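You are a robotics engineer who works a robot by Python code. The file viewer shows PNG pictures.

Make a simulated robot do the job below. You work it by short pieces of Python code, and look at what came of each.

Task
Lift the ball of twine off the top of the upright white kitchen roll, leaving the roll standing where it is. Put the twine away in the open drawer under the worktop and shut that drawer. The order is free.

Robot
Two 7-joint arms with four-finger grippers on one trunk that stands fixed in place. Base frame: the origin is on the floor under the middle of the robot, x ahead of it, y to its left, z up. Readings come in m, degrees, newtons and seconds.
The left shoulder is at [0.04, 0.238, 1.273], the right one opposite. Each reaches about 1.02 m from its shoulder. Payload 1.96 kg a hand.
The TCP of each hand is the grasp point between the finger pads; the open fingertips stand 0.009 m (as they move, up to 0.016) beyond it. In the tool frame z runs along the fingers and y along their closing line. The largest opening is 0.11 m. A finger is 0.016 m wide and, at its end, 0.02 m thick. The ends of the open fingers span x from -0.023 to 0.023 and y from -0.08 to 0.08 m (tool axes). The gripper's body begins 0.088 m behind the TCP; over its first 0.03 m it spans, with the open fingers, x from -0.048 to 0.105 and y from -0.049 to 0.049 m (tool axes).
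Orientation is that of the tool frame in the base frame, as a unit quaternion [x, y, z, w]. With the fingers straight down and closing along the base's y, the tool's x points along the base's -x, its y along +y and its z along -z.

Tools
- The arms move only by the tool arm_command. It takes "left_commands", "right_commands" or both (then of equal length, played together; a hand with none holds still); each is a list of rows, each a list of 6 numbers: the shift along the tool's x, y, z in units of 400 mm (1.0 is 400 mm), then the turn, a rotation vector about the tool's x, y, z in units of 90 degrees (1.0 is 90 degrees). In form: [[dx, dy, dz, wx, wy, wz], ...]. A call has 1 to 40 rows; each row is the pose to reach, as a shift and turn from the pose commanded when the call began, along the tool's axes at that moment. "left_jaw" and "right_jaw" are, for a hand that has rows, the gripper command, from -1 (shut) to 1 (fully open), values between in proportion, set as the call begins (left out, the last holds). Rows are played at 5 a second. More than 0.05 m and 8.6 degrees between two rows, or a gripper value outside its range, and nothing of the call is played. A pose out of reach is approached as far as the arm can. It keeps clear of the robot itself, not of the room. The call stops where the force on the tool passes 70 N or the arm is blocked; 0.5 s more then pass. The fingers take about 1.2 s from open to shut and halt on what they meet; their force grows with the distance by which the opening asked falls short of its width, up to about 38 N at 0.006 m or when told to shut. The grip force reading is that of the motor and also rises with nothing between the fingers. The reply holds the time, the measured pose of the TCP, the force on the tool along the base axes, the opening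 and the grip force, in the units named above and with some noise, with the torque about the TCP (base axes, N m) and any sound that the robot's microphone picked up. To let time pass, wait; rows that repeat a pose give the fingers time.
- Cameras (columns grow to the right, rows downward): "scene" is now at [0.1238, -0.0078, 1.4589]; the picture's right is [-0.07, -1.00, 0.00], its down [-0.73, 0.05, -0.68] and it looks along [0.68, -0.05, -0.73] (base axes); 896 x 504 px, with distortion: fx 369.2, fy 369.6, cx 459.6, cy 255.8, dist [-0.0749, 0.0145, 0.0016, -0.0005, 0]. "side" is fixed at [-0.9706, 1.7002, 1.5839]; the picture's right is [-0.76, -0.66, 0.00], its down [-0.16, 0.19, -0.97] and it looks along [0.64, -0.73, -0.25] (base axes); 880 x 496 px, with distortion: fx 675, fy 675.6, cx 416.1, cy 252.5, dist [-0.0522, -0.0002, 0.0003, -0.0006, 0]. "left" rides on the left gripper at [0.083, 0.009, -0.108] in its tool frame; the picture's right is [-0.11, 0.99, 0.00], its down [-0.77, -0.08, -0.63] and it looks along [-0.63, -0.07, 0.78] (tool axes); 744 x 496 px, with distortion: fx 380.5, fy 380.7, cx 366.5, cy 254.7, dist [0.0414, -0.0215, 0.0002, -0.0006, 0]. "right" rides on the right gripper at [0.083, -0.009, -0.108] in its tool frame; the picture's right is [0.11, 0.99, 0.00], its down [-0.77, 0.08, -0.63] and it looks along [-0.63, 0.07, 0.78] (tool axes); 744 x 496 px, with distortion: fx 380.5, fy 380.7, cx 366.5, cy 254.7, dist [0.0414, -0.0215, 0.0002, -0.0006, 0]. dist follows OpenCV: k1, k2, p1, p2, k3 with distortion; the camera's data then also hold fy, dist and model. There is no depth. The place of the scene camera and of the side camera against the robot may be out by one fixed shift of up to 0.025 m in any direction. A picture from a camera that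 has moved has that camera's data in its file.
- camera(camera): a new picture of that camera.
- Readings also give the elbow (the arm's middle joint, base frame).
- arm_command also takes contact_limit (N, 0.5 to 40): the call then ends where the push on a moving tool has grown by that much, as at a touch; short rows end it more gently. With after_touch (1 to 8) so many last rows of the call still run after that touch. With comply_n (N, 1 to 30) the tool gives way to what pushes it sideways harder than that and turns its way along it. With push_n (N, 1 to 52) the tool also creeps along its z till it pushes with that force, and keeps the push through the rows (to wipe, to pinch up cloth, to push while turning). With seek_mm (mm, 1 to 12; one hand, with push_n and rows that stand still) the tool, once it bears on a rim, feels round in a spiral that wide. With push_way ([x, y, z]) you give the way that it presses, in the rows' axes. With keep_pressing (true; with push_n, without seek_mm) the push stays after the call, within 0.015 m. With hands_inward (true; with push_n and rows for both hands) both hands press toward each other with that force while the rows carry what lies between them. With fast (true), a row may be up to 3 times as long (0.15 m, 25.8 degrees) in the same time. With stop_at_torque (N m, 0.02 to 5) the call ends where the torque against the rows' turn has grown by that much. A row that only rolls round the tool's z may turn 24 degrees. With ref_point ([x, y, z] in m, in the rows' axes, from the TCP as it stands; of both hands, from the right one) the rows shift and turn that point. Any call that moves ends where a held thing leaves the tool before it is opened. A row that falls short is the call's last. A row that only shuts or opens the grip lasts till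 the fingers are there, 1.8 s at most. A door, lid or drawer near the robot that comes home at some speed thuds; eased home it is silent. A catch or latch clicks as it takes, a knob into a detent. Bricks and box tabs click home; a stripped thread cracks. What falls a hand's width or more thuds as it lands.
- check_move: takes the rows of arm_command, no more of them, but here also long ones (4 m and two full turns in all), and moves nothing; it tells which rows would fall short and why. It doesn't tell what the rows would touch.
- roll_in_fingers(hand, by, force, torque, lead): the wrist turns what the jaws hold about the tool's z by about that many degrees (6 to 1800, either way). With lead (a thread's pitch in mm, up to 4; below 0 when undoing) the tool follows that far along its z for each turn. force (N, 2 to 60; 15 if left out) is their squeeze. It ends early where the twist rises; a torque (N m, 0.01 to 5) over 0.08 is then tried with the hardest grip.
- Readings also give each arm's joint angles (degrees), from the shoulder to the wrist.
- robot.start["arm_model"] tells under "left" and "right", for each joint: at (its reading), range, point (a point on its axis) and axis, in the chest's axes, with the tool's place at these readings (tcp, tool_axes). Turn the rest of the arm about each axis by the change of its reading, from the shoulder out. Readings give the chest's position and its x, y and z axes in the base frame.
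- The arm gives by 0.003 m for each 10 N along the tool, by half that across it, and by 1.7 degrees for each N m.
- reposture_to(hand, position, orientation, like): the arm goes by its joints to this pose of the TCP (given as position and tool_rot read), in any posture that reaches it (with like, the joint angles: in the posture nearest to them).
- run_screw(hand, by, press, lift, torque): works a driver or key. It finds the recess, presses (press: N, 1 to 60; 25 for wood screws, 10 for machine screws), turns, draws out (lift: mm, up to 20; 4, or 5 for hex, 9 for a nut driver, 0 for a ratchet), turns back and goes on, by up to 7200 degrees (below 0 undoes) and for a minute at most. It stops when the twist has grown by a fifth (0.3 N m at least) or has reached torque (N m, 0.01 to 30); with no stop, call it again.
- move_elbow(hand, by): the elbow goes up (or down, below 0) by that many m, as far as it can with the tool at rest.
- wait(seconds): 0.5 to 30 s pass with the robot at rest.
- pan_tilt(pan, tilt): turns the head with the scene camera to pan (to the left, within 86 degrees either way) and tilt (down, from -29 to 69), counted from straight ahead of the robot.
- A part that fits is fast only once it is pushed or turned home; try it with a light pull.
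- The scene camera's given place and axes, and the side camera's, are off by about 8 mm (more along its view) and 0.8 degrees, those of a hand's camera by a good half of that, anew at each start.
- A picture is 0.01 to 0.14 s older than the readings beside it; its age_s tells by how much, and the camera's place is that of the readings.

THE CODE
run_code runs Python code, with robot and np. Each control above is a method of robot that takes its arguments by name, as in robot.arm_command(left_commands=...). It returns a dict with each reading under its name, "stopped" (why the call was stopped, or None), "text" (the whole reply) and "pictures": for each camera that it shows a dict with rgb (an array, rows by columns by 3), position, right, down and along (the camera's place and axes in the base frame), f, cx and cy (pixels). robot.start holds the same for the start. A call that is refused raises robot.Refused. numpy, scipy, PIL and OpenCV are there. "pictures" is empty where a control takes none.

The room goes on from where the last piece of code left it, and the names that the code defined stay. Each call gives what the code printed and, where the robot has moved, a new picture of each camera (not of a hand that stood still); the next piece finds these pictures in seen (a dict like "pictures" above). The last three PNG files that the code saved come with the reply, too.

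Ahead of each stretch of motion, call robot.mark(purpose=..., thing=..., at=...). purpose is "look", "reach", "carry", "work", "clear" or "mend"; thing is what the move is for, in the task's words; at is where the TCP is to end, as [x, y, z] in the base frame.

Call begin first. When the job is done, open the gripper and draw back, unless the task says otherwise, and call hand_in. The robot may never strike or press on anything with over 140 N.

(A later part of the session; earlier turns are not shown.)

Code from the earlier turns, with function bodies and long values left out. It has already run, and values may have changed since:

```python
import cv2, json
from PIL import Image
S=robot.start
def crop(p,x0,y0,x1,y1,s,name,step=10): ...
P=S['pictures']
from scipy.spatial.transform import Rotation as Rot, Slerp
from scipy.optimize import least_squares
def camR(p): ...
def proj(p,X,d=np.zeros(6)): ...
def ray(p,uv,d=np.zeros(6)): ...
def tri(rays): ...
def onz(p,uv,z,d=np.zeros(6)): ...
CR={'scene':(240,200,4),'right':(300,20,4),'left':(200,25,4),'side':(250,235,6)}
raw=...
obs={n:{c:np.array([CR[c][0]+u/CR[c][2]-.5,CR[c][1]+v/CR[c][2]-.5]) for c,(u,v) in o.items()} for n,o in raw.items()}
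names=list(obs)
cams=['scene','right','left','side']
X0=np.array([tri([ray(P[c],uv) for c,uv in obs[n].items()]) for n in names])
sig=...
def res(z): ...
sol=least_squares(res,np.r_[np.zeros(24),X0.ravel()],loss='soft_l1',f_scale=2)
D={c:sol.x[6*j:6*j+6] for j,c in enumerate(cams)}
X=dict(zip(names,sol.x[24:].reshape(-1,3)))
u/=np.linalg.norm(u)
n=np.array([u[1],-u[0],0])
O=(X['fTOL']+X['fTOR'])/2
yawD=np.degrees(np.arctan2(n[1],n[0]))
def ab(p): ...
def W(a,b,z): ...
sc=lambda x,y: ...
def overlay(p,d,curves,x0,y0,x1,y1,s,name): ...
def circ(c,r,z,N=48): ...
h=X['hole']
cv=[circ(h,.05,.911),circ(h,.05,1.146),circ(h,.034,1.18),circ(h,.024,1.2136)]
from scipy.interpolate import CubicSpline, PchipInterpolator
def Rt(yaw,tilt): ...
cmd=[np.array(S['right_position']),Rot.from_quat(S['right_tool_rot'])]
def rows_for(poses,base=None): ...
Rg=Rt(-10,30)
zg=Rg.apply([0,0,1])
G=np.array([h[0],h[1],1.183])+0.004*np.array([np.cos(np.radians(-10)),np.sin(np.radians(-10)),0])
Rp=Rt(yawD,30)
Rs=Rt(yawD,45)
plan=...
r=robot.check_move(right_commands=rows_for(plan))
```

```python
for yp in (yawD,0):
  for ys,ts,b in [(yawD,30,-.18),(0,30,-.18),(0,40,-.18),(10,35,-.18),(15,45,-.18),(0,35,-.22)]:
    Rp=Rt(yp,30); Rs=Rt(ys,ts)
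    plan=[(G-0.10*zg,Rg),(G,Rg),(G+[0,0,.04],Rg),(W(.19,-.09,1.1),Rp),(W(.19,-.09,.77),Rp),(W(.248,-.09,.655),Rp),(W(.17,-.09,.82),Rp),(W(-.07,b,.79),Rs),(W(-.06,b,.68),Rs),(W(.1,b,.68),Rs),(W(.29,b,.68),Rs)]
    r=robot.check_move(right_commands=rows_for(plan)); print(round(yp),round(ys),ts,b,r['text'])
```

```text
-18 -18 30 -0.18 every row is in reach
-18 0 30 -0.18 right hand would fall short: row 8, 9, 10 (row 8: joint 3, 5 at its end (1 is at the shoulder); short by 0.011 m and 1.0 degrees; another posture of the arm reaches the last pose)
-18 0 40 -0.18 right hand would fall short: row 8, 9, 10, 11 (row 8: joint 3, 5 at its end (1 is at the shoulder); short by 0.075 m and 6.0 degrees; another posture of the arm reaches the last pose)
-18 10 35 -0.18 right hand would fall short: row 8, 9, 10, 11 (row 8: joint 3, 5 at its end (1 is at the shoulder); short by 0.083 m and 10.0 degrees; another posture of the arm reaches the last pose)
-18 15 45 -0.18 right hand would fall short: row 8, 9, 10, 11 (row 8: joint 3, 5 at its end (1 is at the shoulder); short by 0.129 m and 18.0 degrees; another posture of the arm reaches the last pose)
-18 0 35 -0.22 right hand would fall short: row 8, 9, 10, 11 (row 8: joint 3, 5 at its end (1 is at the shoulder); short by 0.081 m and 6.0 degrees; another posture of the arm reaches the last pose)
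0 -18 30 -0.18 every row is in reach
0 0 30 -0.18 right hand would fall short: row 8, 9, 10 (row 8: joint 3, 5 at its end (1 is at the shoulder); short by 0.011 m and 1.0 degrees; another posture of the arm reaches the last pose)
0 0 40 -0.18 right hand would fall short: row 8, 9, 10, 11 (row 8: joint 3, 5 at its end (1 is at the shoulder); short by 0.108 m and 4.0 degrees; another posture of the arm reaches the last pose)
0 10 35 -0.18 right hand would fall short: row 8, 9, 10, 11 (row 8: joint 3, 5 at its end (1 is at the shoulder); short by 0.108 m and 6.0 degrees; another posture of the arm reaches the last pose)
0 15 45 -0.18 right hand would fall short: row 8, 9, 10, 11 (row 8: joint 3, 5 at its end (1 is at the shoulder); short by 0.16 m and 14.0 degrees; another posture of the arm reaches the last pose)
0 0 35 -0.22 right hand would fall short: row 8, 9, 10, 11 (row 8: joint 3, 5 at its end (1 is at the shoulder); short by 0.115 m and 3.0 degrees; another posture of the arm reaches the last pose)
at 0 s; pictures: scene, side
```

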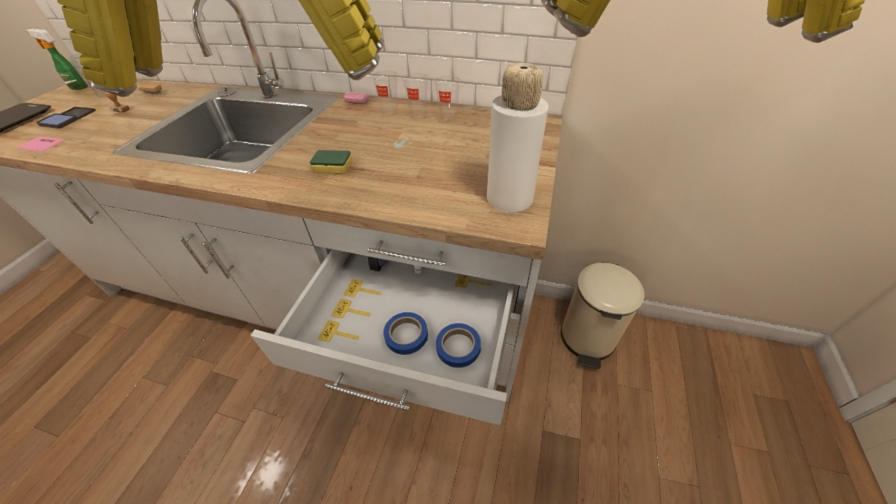

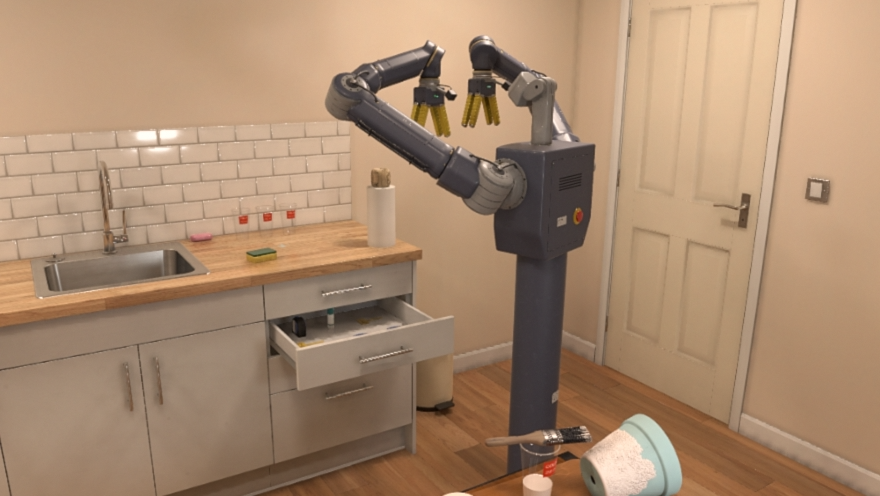

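```python
Rg=Rt(yawD,30); zg=Rg.apply([0,0,1]); Rp=Rs=Rg
G=np.array([h[0],h[1],1.183])+0.004*n
plan=[(G-0.09*zg,Rg),(G,Rg),(G+[0,0,.04],Rg),(W(.19,-.09,1.1),Rp),(W(.19,-.09,.77),Rp),(W(.248,-.09,.655),Rp),(W(.17,-.09,.82),Rp),(W(-.07,-.18,.79),Rs),(W(-.06,-.18,.68),Rs),(W(.1,-.18,.68),Rs),(W(.29,-.18,.68),Rs)]
t=robot.check_move(right_commands=rows_for(plan))['text']; print(t)
def prof(N,ra=.25,rb=.3):
    t=(np.arange(N)+.5)/N; v=np.ones(N)
    if ra>0: v=np.minimum(v,np.sin(np.pi/2*np.clip(t/ra,0,1)))
    if rb>0: v=np.minimum(v,np.sin(np.pi/2*np.clip((1-t)/rb,0,1)))
    return np.cumsum(v)/v.sum()
def path(pts,Rend=None,step=.035,ra=.25,rb=.3,N=None):
    pts=np.array([cmd[0]]+list(pts)); d=np.r_[0,np.cumsum(np.linalg.norm(np.diff(pts,axis=0),axis=1))]
    A=np.array([ab(p) for p in pts]); f=PchipInterpolator(d,A); tt=np.linspace(0,d[-1],600); Q=f(tt)
    L=np.r_[0,np.cumsum(np.linalg.norm(np.diff(Q,axis=0),axis=1))]
    if N is None:
        N=3
        while np.diff(np.r_[0,prof(N,ra,rb)]).max()*L[-1]>step: N+=1
    s=prof(N,ra,rb); sl=Slerp([0,1],Rot.concatenate([cmd[1],Rend if Rend is not None else cmd[1]]))
    return [(W(*f(np.interp(si*L[-1],L,tt))),sl(min(si,1))) for si in s]
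def show(r):
    print('stopped',r['stopped']); print(r['text'])
def go(poses,**kw):
    r=robot.arm_command(right_commands=rows_for(poses),**kw)
    if r['stopped'] is None: cmd[0],cmd[1]=poses[-1]
    else: cmd[0],cmd[1]=np.array(r['right_position']),Rot.from_quat(r['right_tool_rot'])
    show(r); return r
pre=G-0.09*zg
ps=path([G-0.17*zg-0.04*n,pre],Rg,step=.04)
t2=robot.check_move(right_commands=rows_for(ps))['text']; print(len(ps),t2,pre)
if 'every row' in t and 'every row' in t2:
    robot.mark(purpose='reach',thing='ball of twine',at=list(map(float,G)))
    r=go(ps,right_jaw=1)
```

```text
every row is in reach
16 every row is in reach [ 0.7735 -0.1517  1.2609]
stopped None
clock: 3.6
left_position: [0.3488, 0.1085, 1.3834]
left_tool_rot: [-0.001, 1.0, -0.001, -0.001]
left_wrist_force: [0.3, 0.1, 1.0]
left_ft_torque: [0.03, 0.0, 0.0]
left_width: 0.1097
left_grasp_force: 0.1
left_joint angles: [124.9, 30.9, -73.4, 116.7, -93.7, 130.5, -131.2]
left_elbow: [0.3619, 0.4382, 1.5079]
right_position: [0.773, -0.1494, 1.2611]
right_tool_rot: [0.151, 0.954, -0.039, 0.256]
right_wrist_force: [-0.1, -1.1, 0.7]
right_ft_torque: [-0.02, 0.02, -0.03]
right_width: 0.1101
right_grasp_force: 0.1
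right_joint angles: [110.5, 21.7, -97.2, 75.9, -132.4, 103.3, -140.6]
right_elbow: [0.439, -0.3742, 1.4177]
right joints allow a turn about the tool's z of: [330.0, -40.0]
chest position: [-0.0009, 0.001, 1.2737]
chest axes: [[1.0, 0.0, 0.0], [0.0, 1.0, 0.0], [0.0, 0.0, 1.0]]
head pan, tilt: [-4.3, 46.8]
at 4 s; pictures: scene, right, side
```

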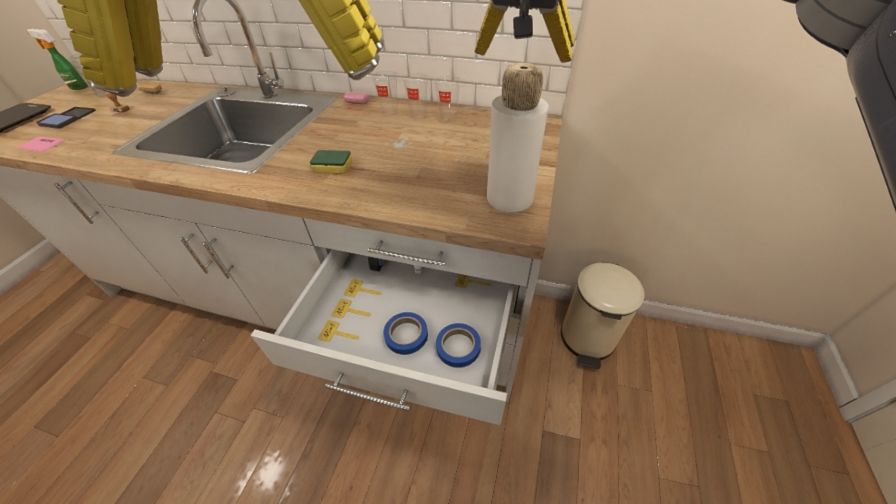

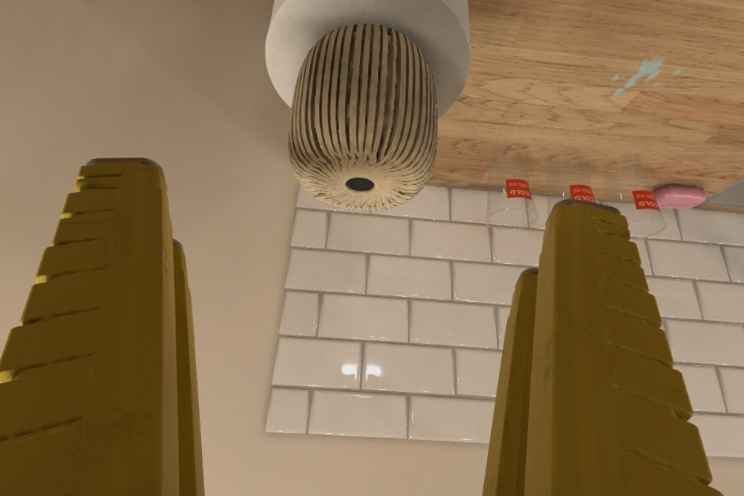

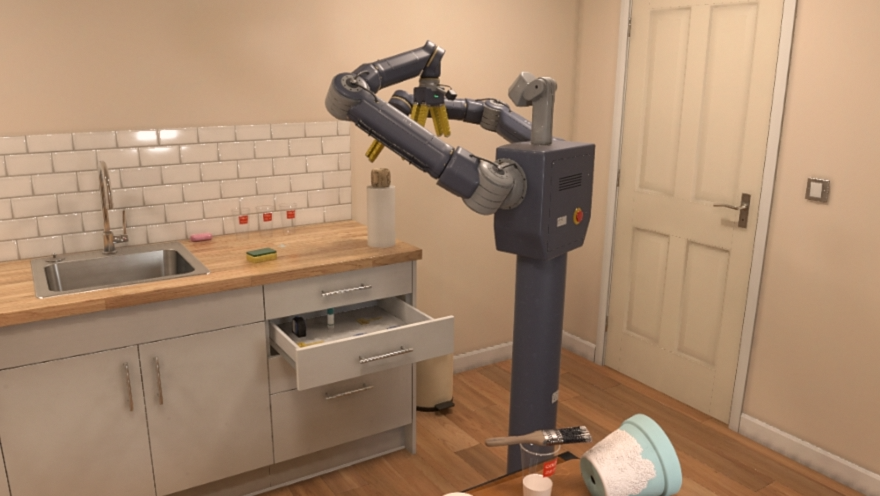

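```python
P1=dict(seen); r1=r
pr=P1['right']
print('pred hole',proj(pr,h,D['right']),proj(pr,h))
g=pr['rgb'][170:200,340:380].astype(float).mean(2); m=(g<60).astype(np.uint8); m=cv2.morphologyEx(m,cv2.MORPH_OPEN,np.ones((5,5),np.uint8))
ys,xs=np.nonzero(m); huv=np.array([xs.mean()+340,ys.mean()+170]); print('hole',huv)
h2=tri([ray(pr,huv,D['right'])]*4+[ray(P[c],uv,D[c]) for c,uv in obs['hole'].items()]); print(h2,ab(h2)-ab(h))
print('on z',ab(onz(pr,huv,h[2],D['right']))-ab(h))
pm=np.array(r1['right_position']); Rm=Rot.from_quat(r1['right_tool_rot'])
print('meas-cmd',ab(pm)-ab(cmd[0]),(cmd[1].inv()*Rm).as_rotvec(degrees=True))
print('hole in tool',Rm.inv().apply(h2-pm))
# finger points in tool frame (plane x=0.023 near face)
def tool_on_x(uv,x):
    c,v=ray(pr,uv,D['right']); c=Rm.inv().apply(c-pm); v=Rm.inv().apply(v); return c+v*(x-c[0])/v[0]
for uv,x in [((166,185),.009),((180,495),.009),((546,225),.009),((525,495),.009),((186,258),-.021),((204,495),-.021),((516,285),-.021),((483,495),-.021)]: print(uv,tool_on_x(uv,x))
cv=[circ(h2,.054,1.144,90),circ(h2,.0375,1.18,90),circ(h2,.024,1.2136)]
overlay(pr,D['right'],cv,240,0,500,230,4,'a.png')
tips=np.array([pm+Rm.apply([x,y,.005]) for x in (-.015,.015) for y in (-.066,.066)])
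overlay(P1['scene'],D['scene'],[tips],460,0,600,130,6,'b.png')
overlay(P1['side'],D['side'],[tips],340,110,430,200,9,'c.png')
```

```text
pred hole [357.1845 187.8686] [359.2673 191.5367]
hole [359.3068 183.9242]
[ 0.8102 -0.1631  1.2136] [-0.0025  0.0005  0.    ]
on z [-0.0039  0.0008  0.    ]
meas-cmd [-0.0012  0.002   0.0002] [-0.2005 -0.0158 -0.0149]
hole in tool [-0.0106 -0.0017  0.0609]
(166, 185) [ 0.009  -0.0702  0.0126]
(180, 495) [ 0.009  -0.0302 -0.0827]
(546, 225) [0.009  0.0663 0.0088]
(525, 495) [ 0.009   0.0287 -0.0806]
(186, 258) [-0.021  -0.0678  0.0089]
(204, 495) [-0.021  -0.0343 -0.0726]
(516, 285) [-0.021   0.0658  0.0082]
(483, 495) [-0.021   0.0325 -0.0703]
at 4 s; pictures: a.png, b.png, c.png
```

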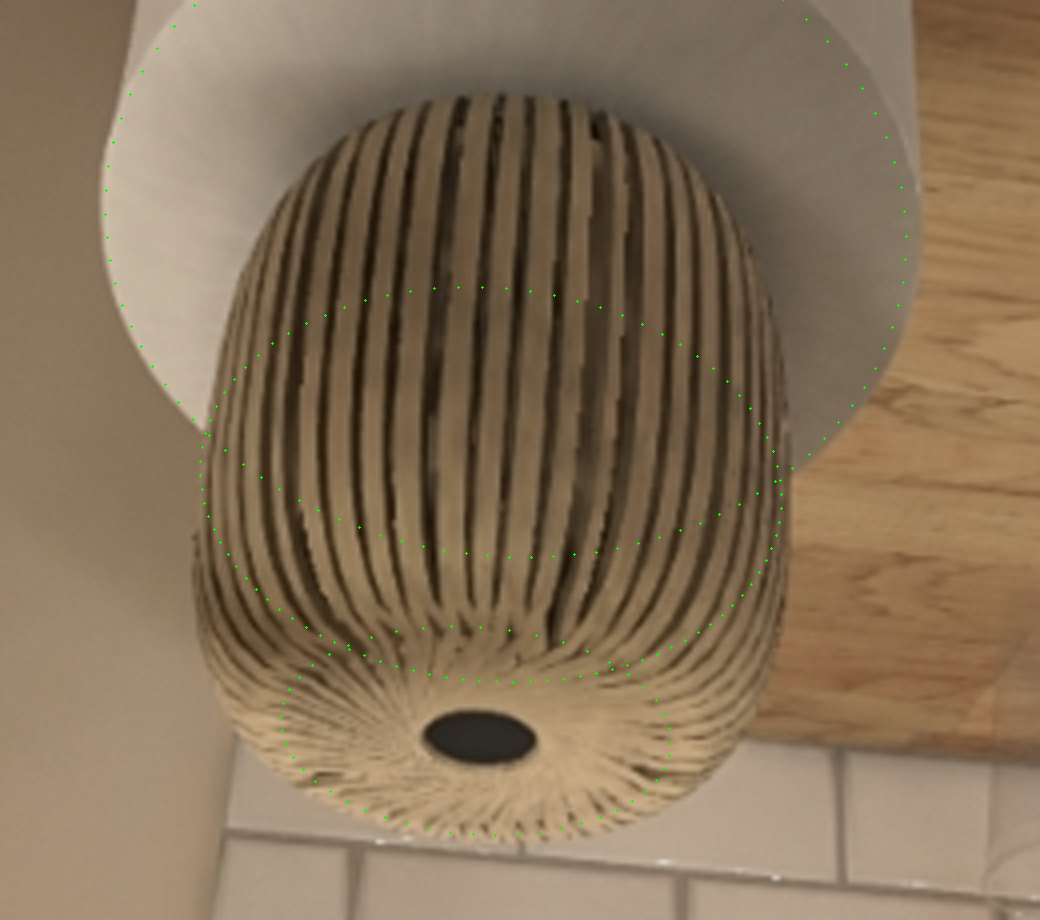

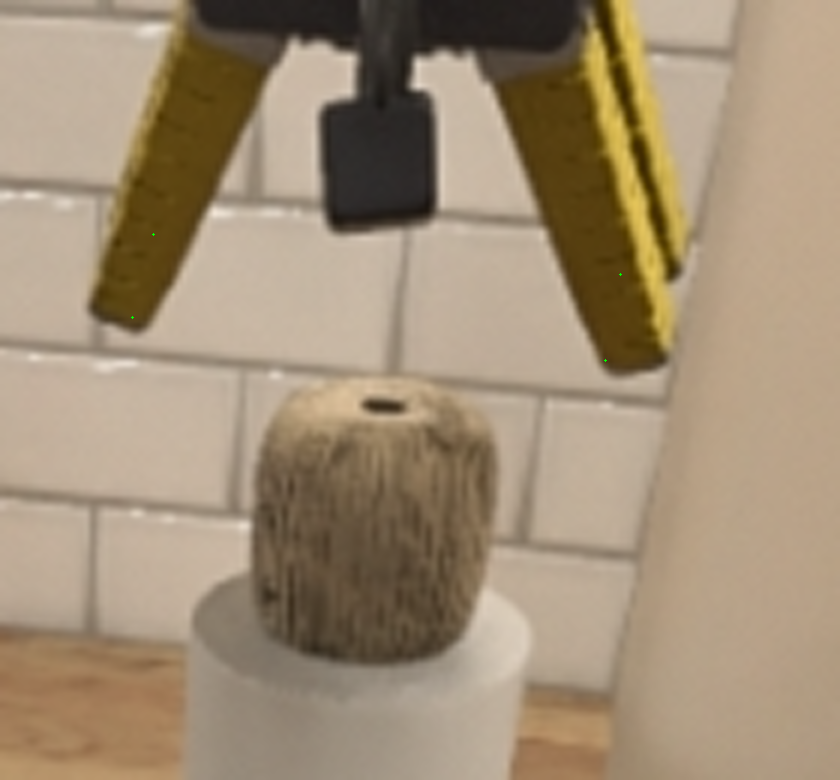

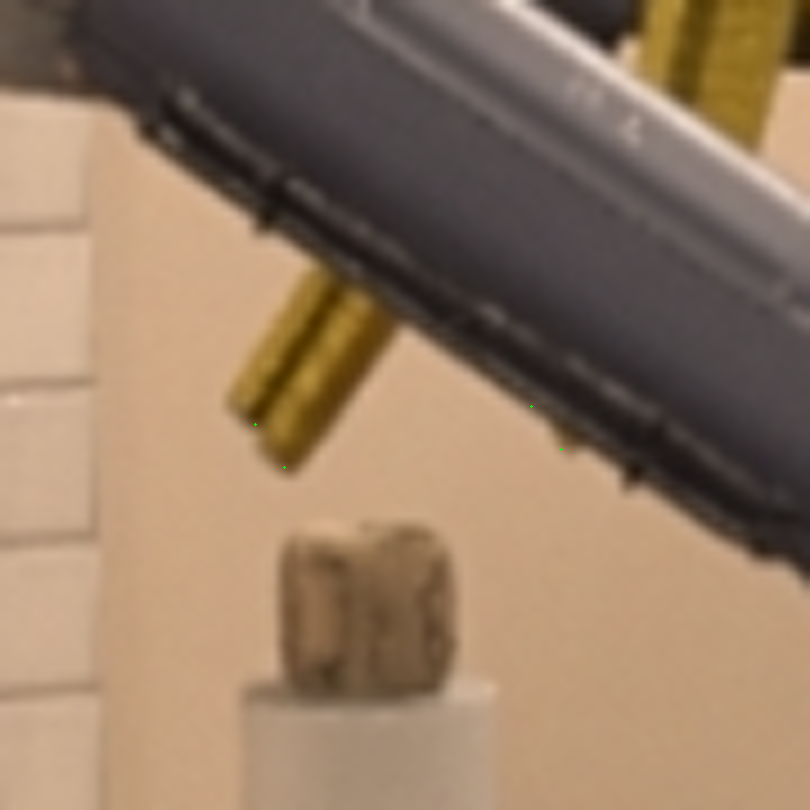

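```python
G=W(ab(h2)[0]+0.003,ab(cmd[0])[1]+0.0012,1.181); print(G)
robot.mark(purpose='reach',thing='ball of twine',at=list(map(float,G)))
r=go(path([G],step=.018,ra=.25,rb=.55))
pm=np.array(r['right_position']); Rm=Rot.from_quat(r['right_tool_rot'])
print('meas-cmd',ab(pm)-ab(cmd[0]))
```

```text
[ 0.8133 -0.1634  1.181 ]
stopped None
clock: 5.4
left_position: [0.349, 0.1085, 1.3833]
left_tool_rot: [-0.001, 1.0, -0.001, -0.001]
left_wrist_force: [-0.4, 0.3, -0.6]
left_ft_torque: [0.01, 0.01, -0.04]
left_width: 0.1097
left_grasp_force: 0.0
left_joint angles: [124.9, 30.9, -73.4, 116.7, -93.7, 130.5, -131.2]
left_elbow: [0.3619, 0.4382, 1.5079]
right_position: [0.8121, -0.1638, 1.1814]
right_tool_rot: [0.151, 0.954, -0.039, 0.256]
right_wrist_force: [-0.5, 0.1, -0.8]
right_ft_torque: [-0.01, -0.01, 0.0]
right_width: 0.1101
right_grasp_force: 0.1
right_joint angles: [102.6, 21.1, -96.9, 70.7, -135.2, 96.2, -140.0]
right_elbow: [0.4551, -0.3673, 1.3641]
right joints allow a turn about the tool's z of: [330.0, -40.0]
chest position: [-0.0008, 0.001, 1.2737]
chest axes: [[1.0, 0.0, -0.0001], [0.0, 1.0, 0.0], [0.0001, 0.0, 1.0]]
head pan, tilt: [-4.3, 46.8]
meas-cmd [-0.001  -0.0008  0.0004]
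at 5 s; pictures: scene, right, side
```

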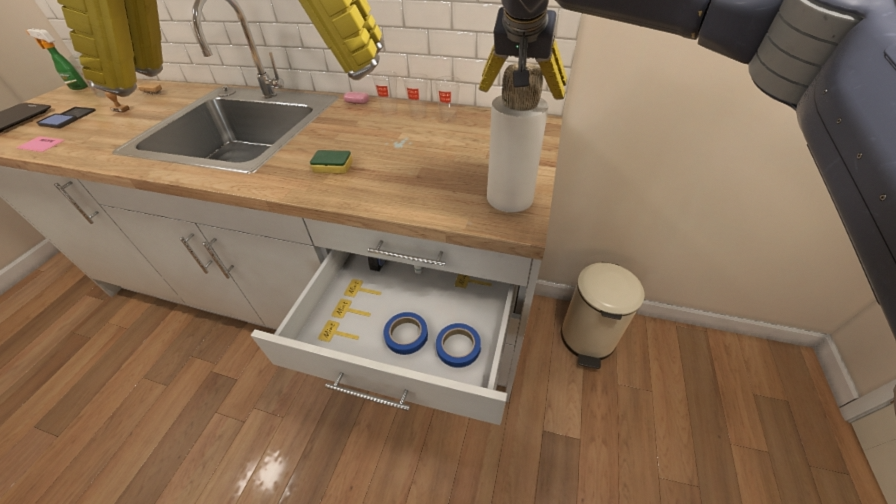

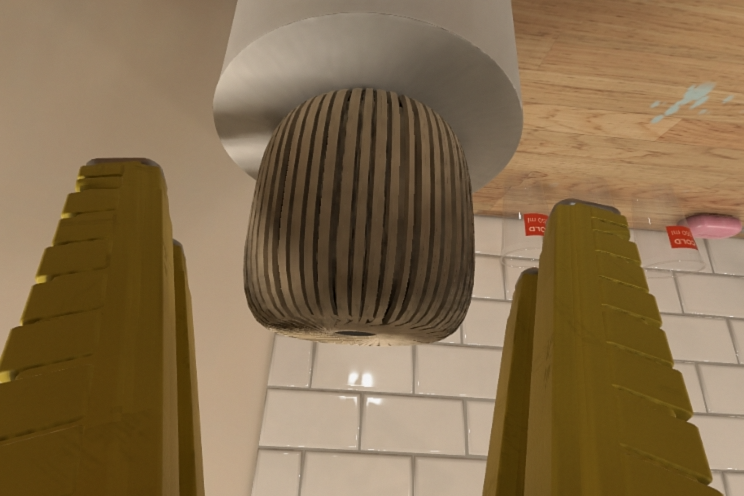

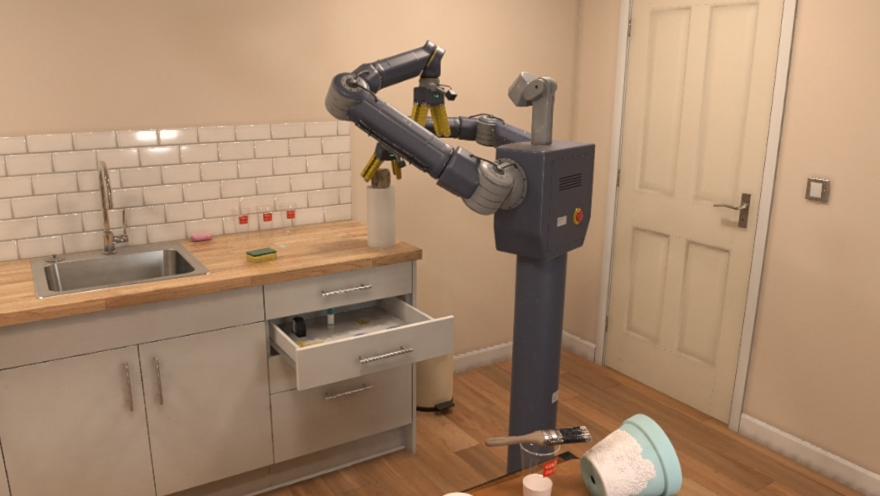

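```python
P2=dict(seen); r2=r
G=G+0.002*u
robot.mark(purpose='reach',thing='ball of twine',at=list(map(float,G)))
r=go([(G,Rg)]*5,right_jaw=-1)
```

```text
stopped None
clock: 6.9
left_position: [0.3487, 0.1085, 1.3834]
left_tool_rot: [-0.001, 1.0, -0.001, -0.001]
left_wrist_force: [-0.7, 0.2, -0.1]
left_mean force: [0.03, 0.0, -0.15]
left_ft_torque: [0.02, 0.0, -0.02]
left_width: 0.1097
left_grasp_force: 0.2
left_joint angles: [124.8, 30.9, -73.4, 116.7, -93.7, 130.5, -131.2]
left_elbow: [0.3619, 0.4382, 1.5079]
right_position: [0.8138, -0.1606, 1.1827]
right_tool_rot: [0.151, 0.954, -0.039, 0.256]
right_wrist_force: [-0.8, -0.1, -0.7]
right_mean force: [-0.25, -0.2, 0.76]
right_ft_torque: [0.03, 0.04, 0.07]
right_width: 0.0675
right_grasp_force: 36.0
right_joint angles: [102.7, 20.7, -96.9, 70.3, -135.0, 96.2, -140.0]
right_elbow: [0.4545, -0.3659, 1.3601]
right joints allow a turn about the tool's z of: [330.0, -40.0]
chest position: [-0.001, 0.001, 1.2737]
chest axes: [[1.0, 0.0, 0.0001], [0.0, 1.0, 0.0], [-0.0001, 0.0, 1.0]]
head pan, tilt: [-4.3, 46.8]
at 7 s; pictures: scene, right, side
```

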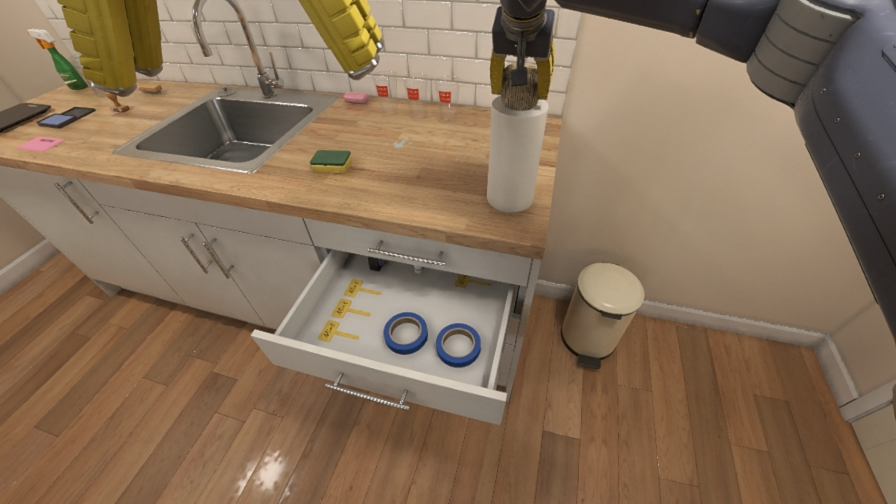

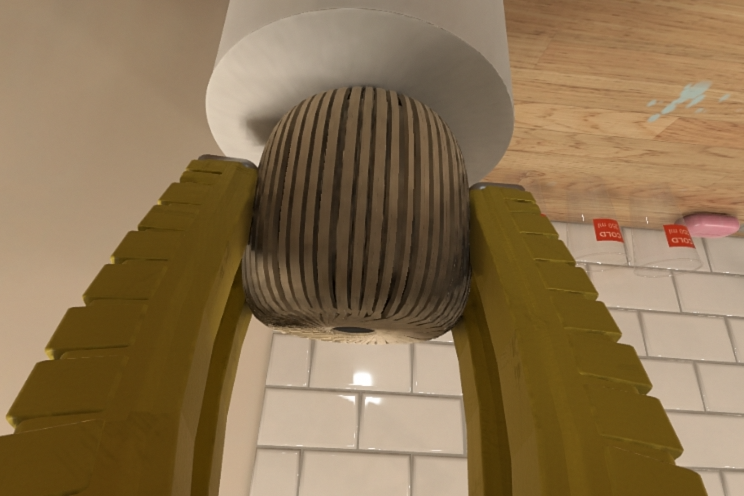

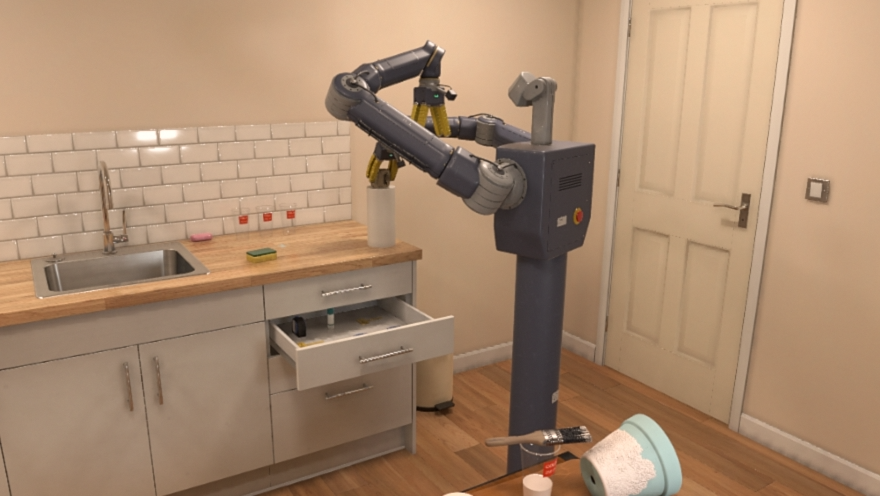

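```python
P3=dict(seen); r3=r
a0,b0,z0=ab(cmd[0])
ps=path([W(a0-.001,b0,z0+.022),W(.36,-.19,1.225),W(.27,-.135,1.19),W(.197,-.096,1.06),W(.185,-.09,.95),W(.185,-.09,.80)],step=.036,ra=.4,rb=.25)
for p,_ in ps: print(ab(p))
t=robot.check_move(right_commands=rows_for(ps+[(W(.25,-.09,.655),Rg)]))['text']; print(t)
if 'every row' in t:
    robot.mark(purpose='carry',thing='ball of twine',at=list(map(float,W(.25,-.09,.66))))
    r=go(ps)
```

```text
[ 0.4099 -0.2201  1.184 ]
[ 0.4096 -0.2201  1.1929]
[ 0.4073 -0.2193  1.2069]
[ 0.393  -0.2107  1.2171]
[ 0.3731 -0.1982  1.2235]
[ 0.3492 -0.1833  1.2243]
[ 0.3231 -0.1671  1.2179]
[ 0.2963 -0.1506  1.2062]
[ 0.2699 -0.1349  1.1899]
[ 0.2469 -0.1222  1.1668]
[ 0.228  -0.1121  1.1391]
[ 0.2125 -0.104   1.1087]
[ 0.2008 -0.098   1.0763]
[ 0.1938 -0.0944  1.0421]
[ 0.1888 -0.0919  1.0075]
[ 0.1857 -0.0903  0.9726]
[ 0.185  -0.09    0.9376]
[ 0.185  -0.09    0.9026]
[ 0.185  -0.09    0.8695]
[ 0.185  -0.09    0.8409]
[ 0.185  -0.09    0.8187]
[ 0.185  -0.09    0.8048]
[ 0.185 -0.09   0.8  ]
every row is in reach
stopped None
clock: 11.8
left_position: [0.3488, 0.1086, 1.3834]
left_tool_rot: [-0.001, 1.0, -0.001, -0.001]
left_wrist_force: [-0.3, -0.6, 0.4]
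left_ft_torque: [0.0, 0.02, 0.01]
left_width: 0.1097
left_grasp_force: 0.1
left_joint angles: [124.9, 30.9, -73.4, 116.7, -93.7, 130.5, -131.2]
left_elbow: [0.3619, 0.4382, 1.5079]
right_position: [0.641, 0.0321, 0.8007]
right_tool_rot: [0.152, 0.953, -0.041, 0.257]
right_wrist_force: [-0.1, 0.0, 0.0]
right_ft_torque: [0.0, -0.01, 0.01]
right_width: 0.0675
right_grasp_force: 36.5
right_joint angles: [79.6, 1.6, -119.5, 81.7, -152.3, 82.6, -87.0]
right_elbow: [0.4765, -0.2213, 1.1787]
right joints allow a turn about the tool's z of: [270.0, -100.0]
chest position: [-0.0009, 0.0011, 1.2737]
chest axes: [[1.0, 0.0, 0.0], [0.0, 1.0, -0.0001], [0.0, 0.0001, 1.0]]
head pan, tilt: [-4.3, 46.8]
at 12 s; pictures: scene, right, side
```

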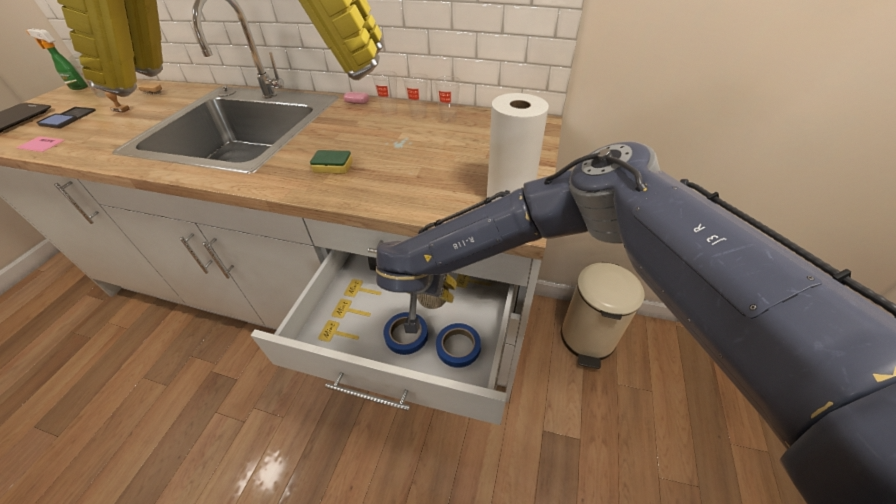

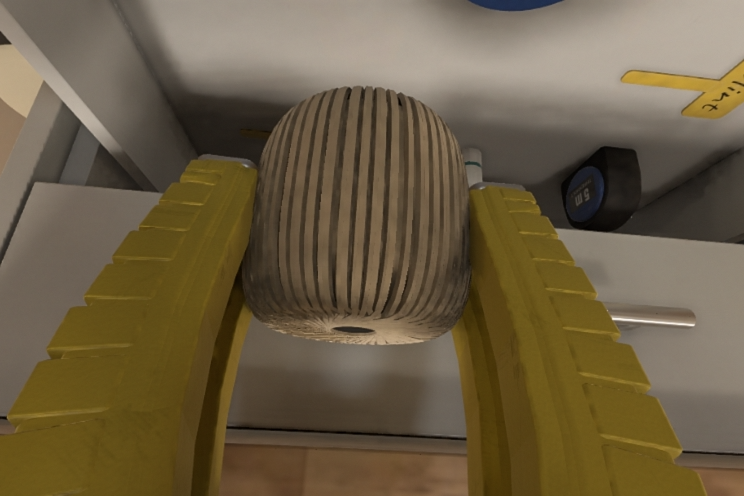

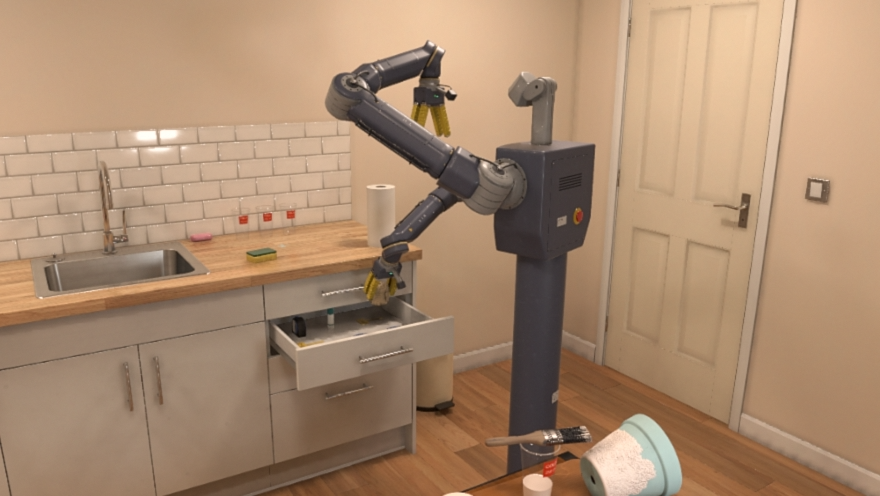

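```python
P4=dict(seen); r4=r; pr=P4['right']
for k,uv in [('l3',(622,77)),('uhL',(694,318))]:
    print(k,'pred',proj(pr,X[k],D['right']),'obs',uv,ab(X[k]),ab(tri([ray(pr,uv,D['right'])]*4+[ray(P[c],q,D[c]) for c,q in obs[k].items()])))
print('tape back',ab(onz(pr,(510,11),.647,D['right'])))
print('lab4 tip',ab(onz(pr,(239,131),.622,D['right'])))
print('wrist',ab(cmd[0]-0.228*zg),'elbow',ab(np.array(r['right_elbow'])))
print('wrist at place',ab(W(.25,-.09,.66)-0.228*zg))
overlay(P['scene'],D['scene'],[circ(W(.247,-.09,0),.0385,.622)],240,200,560,440,3,'a.png')
crop(P4['side'],290,190,470,400,5,'b.png')
```

```text
l3 pred [619.3747  79.8227] obs (622, 77) [0.2631 0.0979 0.6228] [0.262  0.0982 0.6225]
uhL pred [687.6384 326.4291] obs (694, 318) [0.2599 0.1013 0.8035] [0.259  0.1028 0.8006]
tape back [ 0.2051 -0.0127  0.647 ]
lab4 tip [ 0.367  -0.1993  0.622 ]
wrist [ 0.071  -0.09    0.9975] elbow [ 0.1076 -0.3815  1.1787]
wrist at place [ 0.136  -0.09    0.8575]
at 12 s; pictures: a.png, b.png
```

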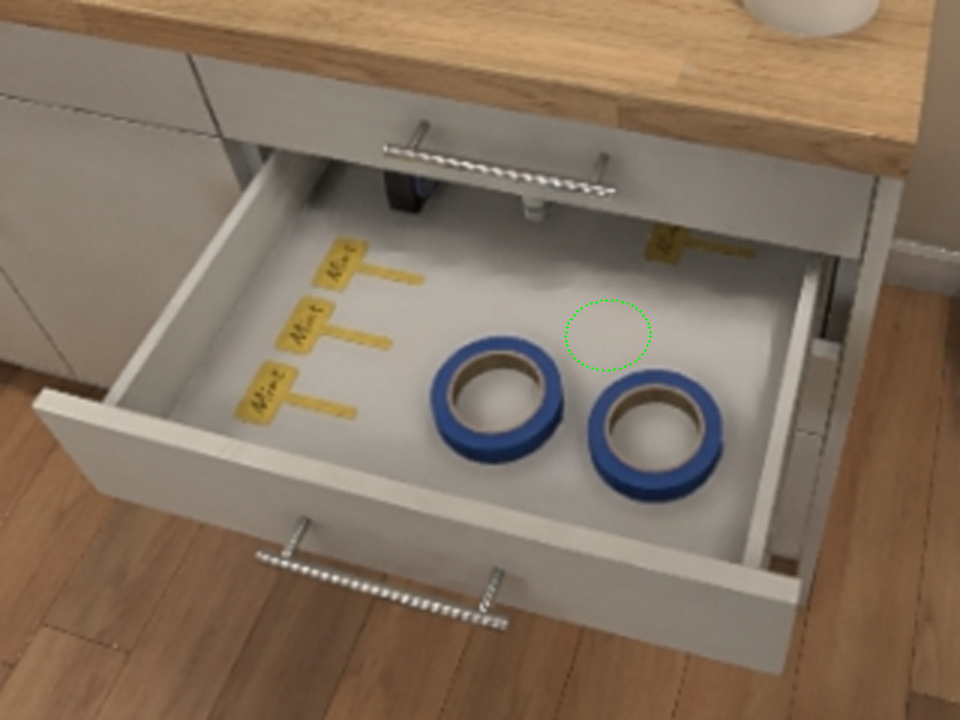

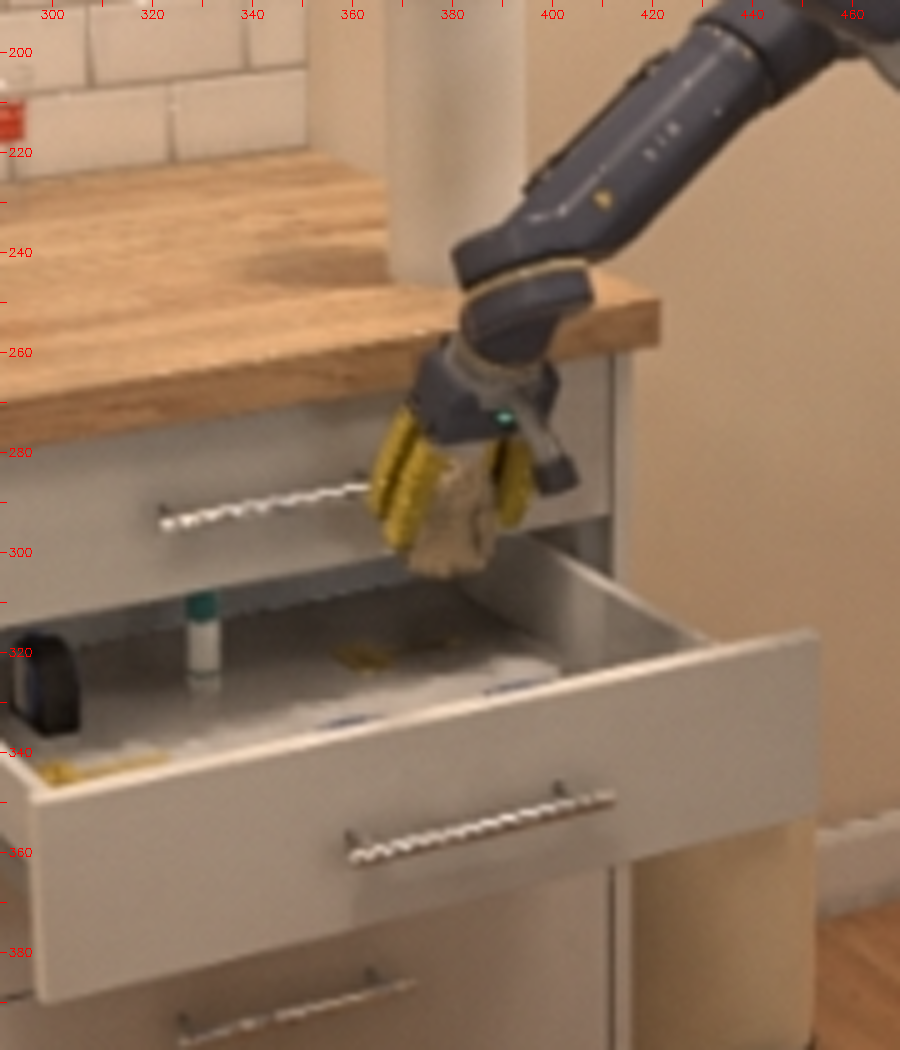

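```python
robot.mark(purpose='carry',thing='ball of twine',at=list(map(float,W(.247,-.09,.66))))
r=go(path([W(.205,-.09,.745),W(.235,-.09,.70),W(.247,-.09,.673)],step=.024,ra=.3,rb=.45))
if r['stopped'] is None:
    r=go([(W(.247,-.09,z),Rg) for z in np.arange(.670,.6475,-.003)],contact_limit=3)
print(ab(np.array(r['right_position'])))
```

```text
stopped None
clock: 14.1
left_position: [0.3489, 0.1085, 1.3833]
left_tool_rot: [-0.001, 1.0, -0.001, -0.001]
left_wrist_force: [0.3, 0.2, 0.9]
left_ft_torque: [-0.01, -0.04, 0.0]
left_width: 0.1097
left_grasp_force: 0.1
left_joint angles: [124.9, 30.9, -73.4, 116.7, -93.7, 130.5, -131.2]
left_elbow: [0.3619, 0.4382, 1.5079]
right_position: [0.7006, 0.014, 0.6746]
right_tool_rot: [0.152, 0.954, -0.04, 0.256]
right_wrist_force: [0.1, 0.6, -0.7]
right_ft_torque: [-0.01, -0.01, -0.01]
right_width: 0.0675
right_grasp_force: 35.6
right_joint angles: [65.3, -3.6, -118.7, 50.7, -148.8, 64.2, -95.2]
right_elbow: [0.4314, -0.1801, 1.0738]
right joints allow a turn about the tool's z of: [270.0, -90.0]
chest position: [-0.0009, 0.001, 1.2737]
chest axes: [[1.0, 0.0, 0.0], [0.0, 1.0, 0.0], [0.0, 0.0, 1.0]]
head pan, tilt: [-4.3, 46.8]
stopped stopped in row 7 (right hand): the force on the tool changed by as much as was asked; the commanded pose now lies on the row's line, as far along as the tool got
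clock: 15.9
left_position: [0.3488, 0.1086, 1.3833]
left_tool_rot: [-0.001, 1.0, -0.001, -0.001]
left_wrist_force: [0.1, 0.3, -0.6]
left_ft_torque: [0.01, -0.02, -0.01]
left_width: 0.1097
left_grasp_force: 0.0
left_joint angles: [124.9, 30.9, -73.4, 116.7, -93.7, 130.5, -131.2]
left_elbow: [0.3619, 0.4382, 1.5079]
right_position: [0.6997, 0.0133, 0.6598]
right_tool_rot: [0.152, 0.954, -0.04, 0.256]
right_wrist_force: [-0.4, -0.7, 0.6]
right_ft_torque: [-0.02, 0.01, -0.01]
right_width: 0.0675
right_grasp_force: 35.8
right_joint angles: [63.5, -4.7, -118.6, 47.1, -148.4, 62.3, -95.9]
right_elbow: [0.4232, -0.172, 1.0627]
right joints allow a turn about the tool's z of: [270.0, -90.0]
chest position: [-0.0009, 0.0011, 1.2737]
chest axes: [[1.0, 0.0, 0.0], [0.0, 1.0, 0.0], [0.0, 0.0, 1.0]]
head pan, tilt: [-4.3, 46.8]
stopped in row 7 (right hand): the force on the tool changed by as much as was asked; the commanded pose now lies on the row's line, as far along as the tool got
[ 0.2471 -0.0893  0.6598]
at 16 s; pictures: scene, right, side
```

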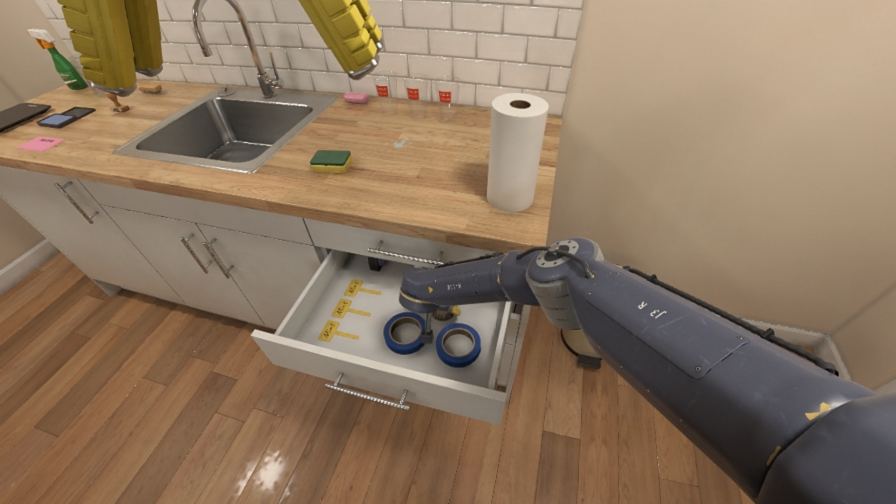

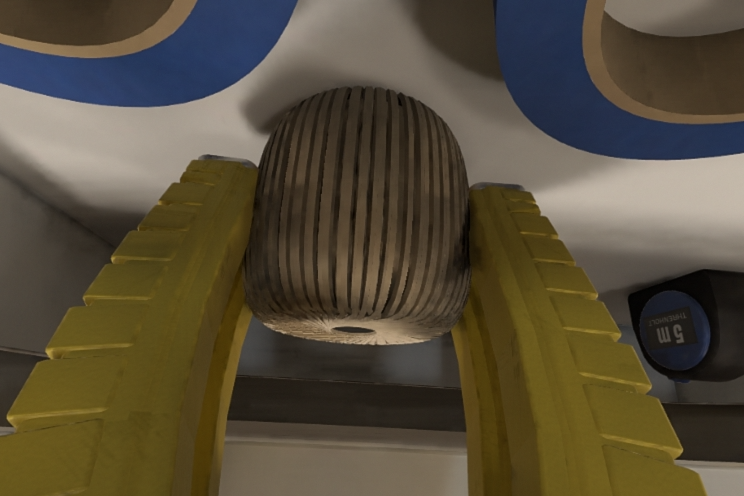

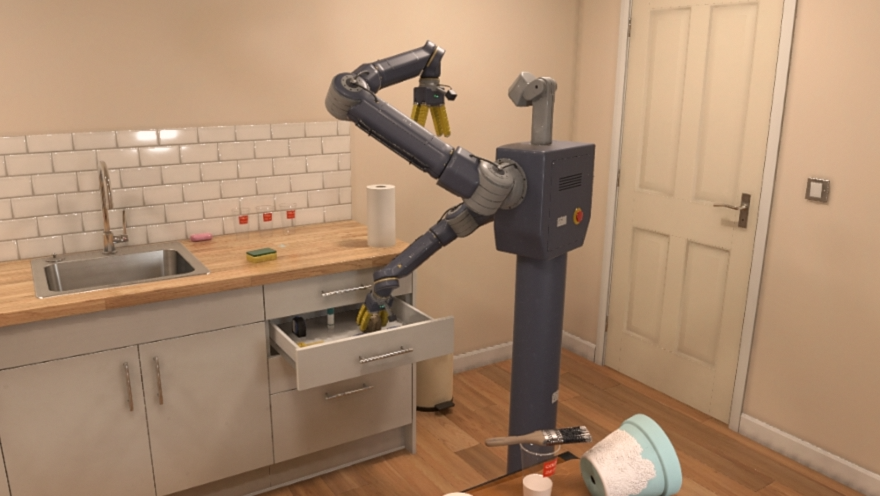

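```python
P5=dict(seen); r5=r
save=list(cmd)
for b in (-.165,-.18):
  for yw,tl in [(yawD,30),(yawD,25),(-25,30)]:
    cmd[:]=save
    p1=path([W(.222,-.09,.708),W(.195,-.09,.755)],step=.04); cmd[:]=p1[-1]
    p2=path([W(.13,-.11,.79),W(.03,-.155,.795),W(-.03,b,.785),W(-.052,b,.74),W(-.045,b,.685)],Rt(yw,tl),step=.04); cmd[:]=p2[-1]
    p3=path([W(.29,b,.685)],Rt(yw,30),step=.04)
    cmd[:]=save
    print(b,yw,tl,len(p1+p2+p3),robot.check_move(right_commands=rows_for(p1+p2+p3))['text'])
```

```text
-0.165 -18.05703650959134 30 27 every row is in reach
-0.165 -18.05703650959134 25 27 every row is in reach
-0.165 -25 30 27 every row is in reach
-0.18 -18.05703650959134 30 27 every row is in reach
-0.18 -18.05703650959134 25 27 every row is in reach
-0.18 -25 30 27 every row is in reach
at 16 s; pictures: scene, side
```

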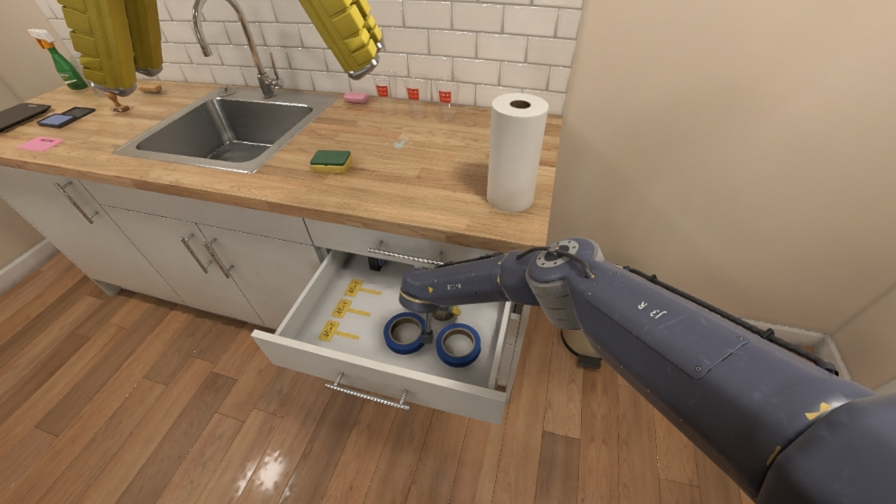

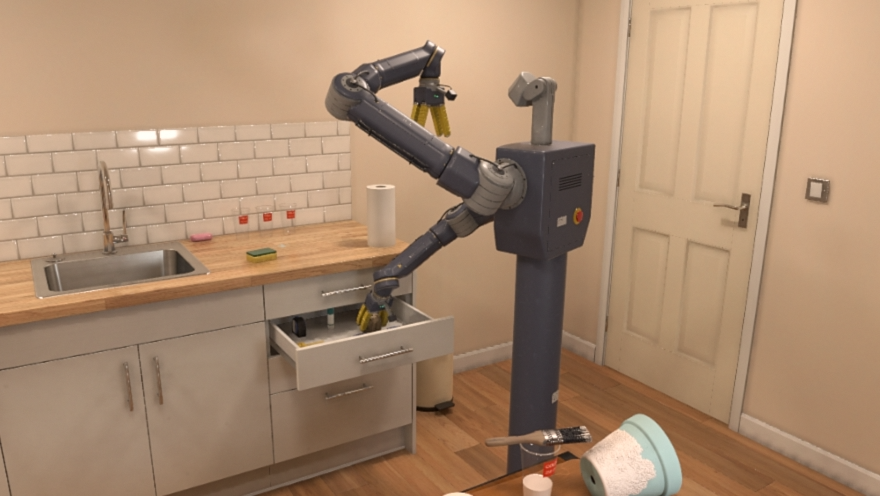

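```python
robot.mark(purpose='clear',thing='ball of twine',at=list(map(float,W(.195,-.09,.752))))
r=go([(cmd[0],cmd[1])],right_jaw=0.9)
if r['right_width']>0.09:
    r=go(path([W(.222,-.09,.706),W(.195,-.09,.752)],Rg,step=.026,ra=.4,rb=.3))
```

```text
stopped None
clock: 16.9
left_position: [0.3489, 0.1085, 1.3833]
left_tool_rot: [-0.001, 1.0, -0.001, -0.001]
left_wrist_force: [0.2, -0.5, 0.0]
left_mean force: [0.24, 0.07, -0.21]
left_ft_torque: [0.02, -0.02, 0.0]
left_width: 0.1097
left_grasp_force: 0.1
left_joint angles: [124.9, 30.9, -73.4, 116.7, -93.7, 130.5, -131.2]
left_elbow: [0.3619, 0.4382, 1.5079]
right_position: [0.6997, 0.0133, 0.6598]
right_tool_rot: [0.152, 0.954, -0.04, 0.256]
right_wrist_force: [0.1, -1.0, 0.7]
right_mean force: [-0.1, -0.1, -0.19]
right_ft_torque: [-0.01, 0.02, 0.01]
right_width: 0.1045
right_grasp_force: 0.3
right_joint angles: [63.5, -4.7, -118.6, 47.1, -148.4, 62.3, -95.9]
right_elbow: [0.4232, -0.172, 1.0627]
right joints allow a turn about the tool's z of: [270.0, -90.0]
chest position: [-0.0009, 0.001, 1.2737]
chest axes: [[1.0, 0.0, 0.0], [0.0, 1.0, 0.0], [0.0, 0.0, 1.0]]
head pan, tilt: [-4.3, 46.8]
stopped None
clock: 18.5
left_position: [0.3489, 0.1085, 1.3833]
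left_tool_rot: [-0.001, 1.0, -0.001, -0.001]
left_wrist_force: [0.1, 0.3, 0.4]
left_ft_torque: [-0.02, 0.0, -0.01]
left_width: 0.1097
left_grasp_force: 0.0
left_joint angles: [124.8, 30.9, -73.4, 116.7, -93.7, 130.5, -131.2]
left_elbow: [0.3619, 0.4382, 1.5079]
right_position: [0.6518, 0.0283, 0.7537]
right_tool_rot: [0.151, 0.954, -0.039, 0.257]
right_wrist_force: [-0.1, 0.1, 0.4]
right_ft_torque: [0.0, 0.0, -0.02]
right_width: 0.1045
right_grasp_force: 0.3
right_joint angles: [75.5, 0.1, -121.6, 74.4, -152.0, 76.9, -86.3]
right_elbow: [0.4639, -0.2117, 1.148]
right joints allow a turn about the tool's z of: [270.0, -100.0]
chest position: [-0.0009, 0.001, 1.2737]
chest axes: [[1.0, 0.0, 0.0], [0.0, 1.0, 0.0], [0.0, 0.0, 1.0]]
head pan, tilt: [-4.3, 46.8]
at 19 s; pictures: scene, right, side
```

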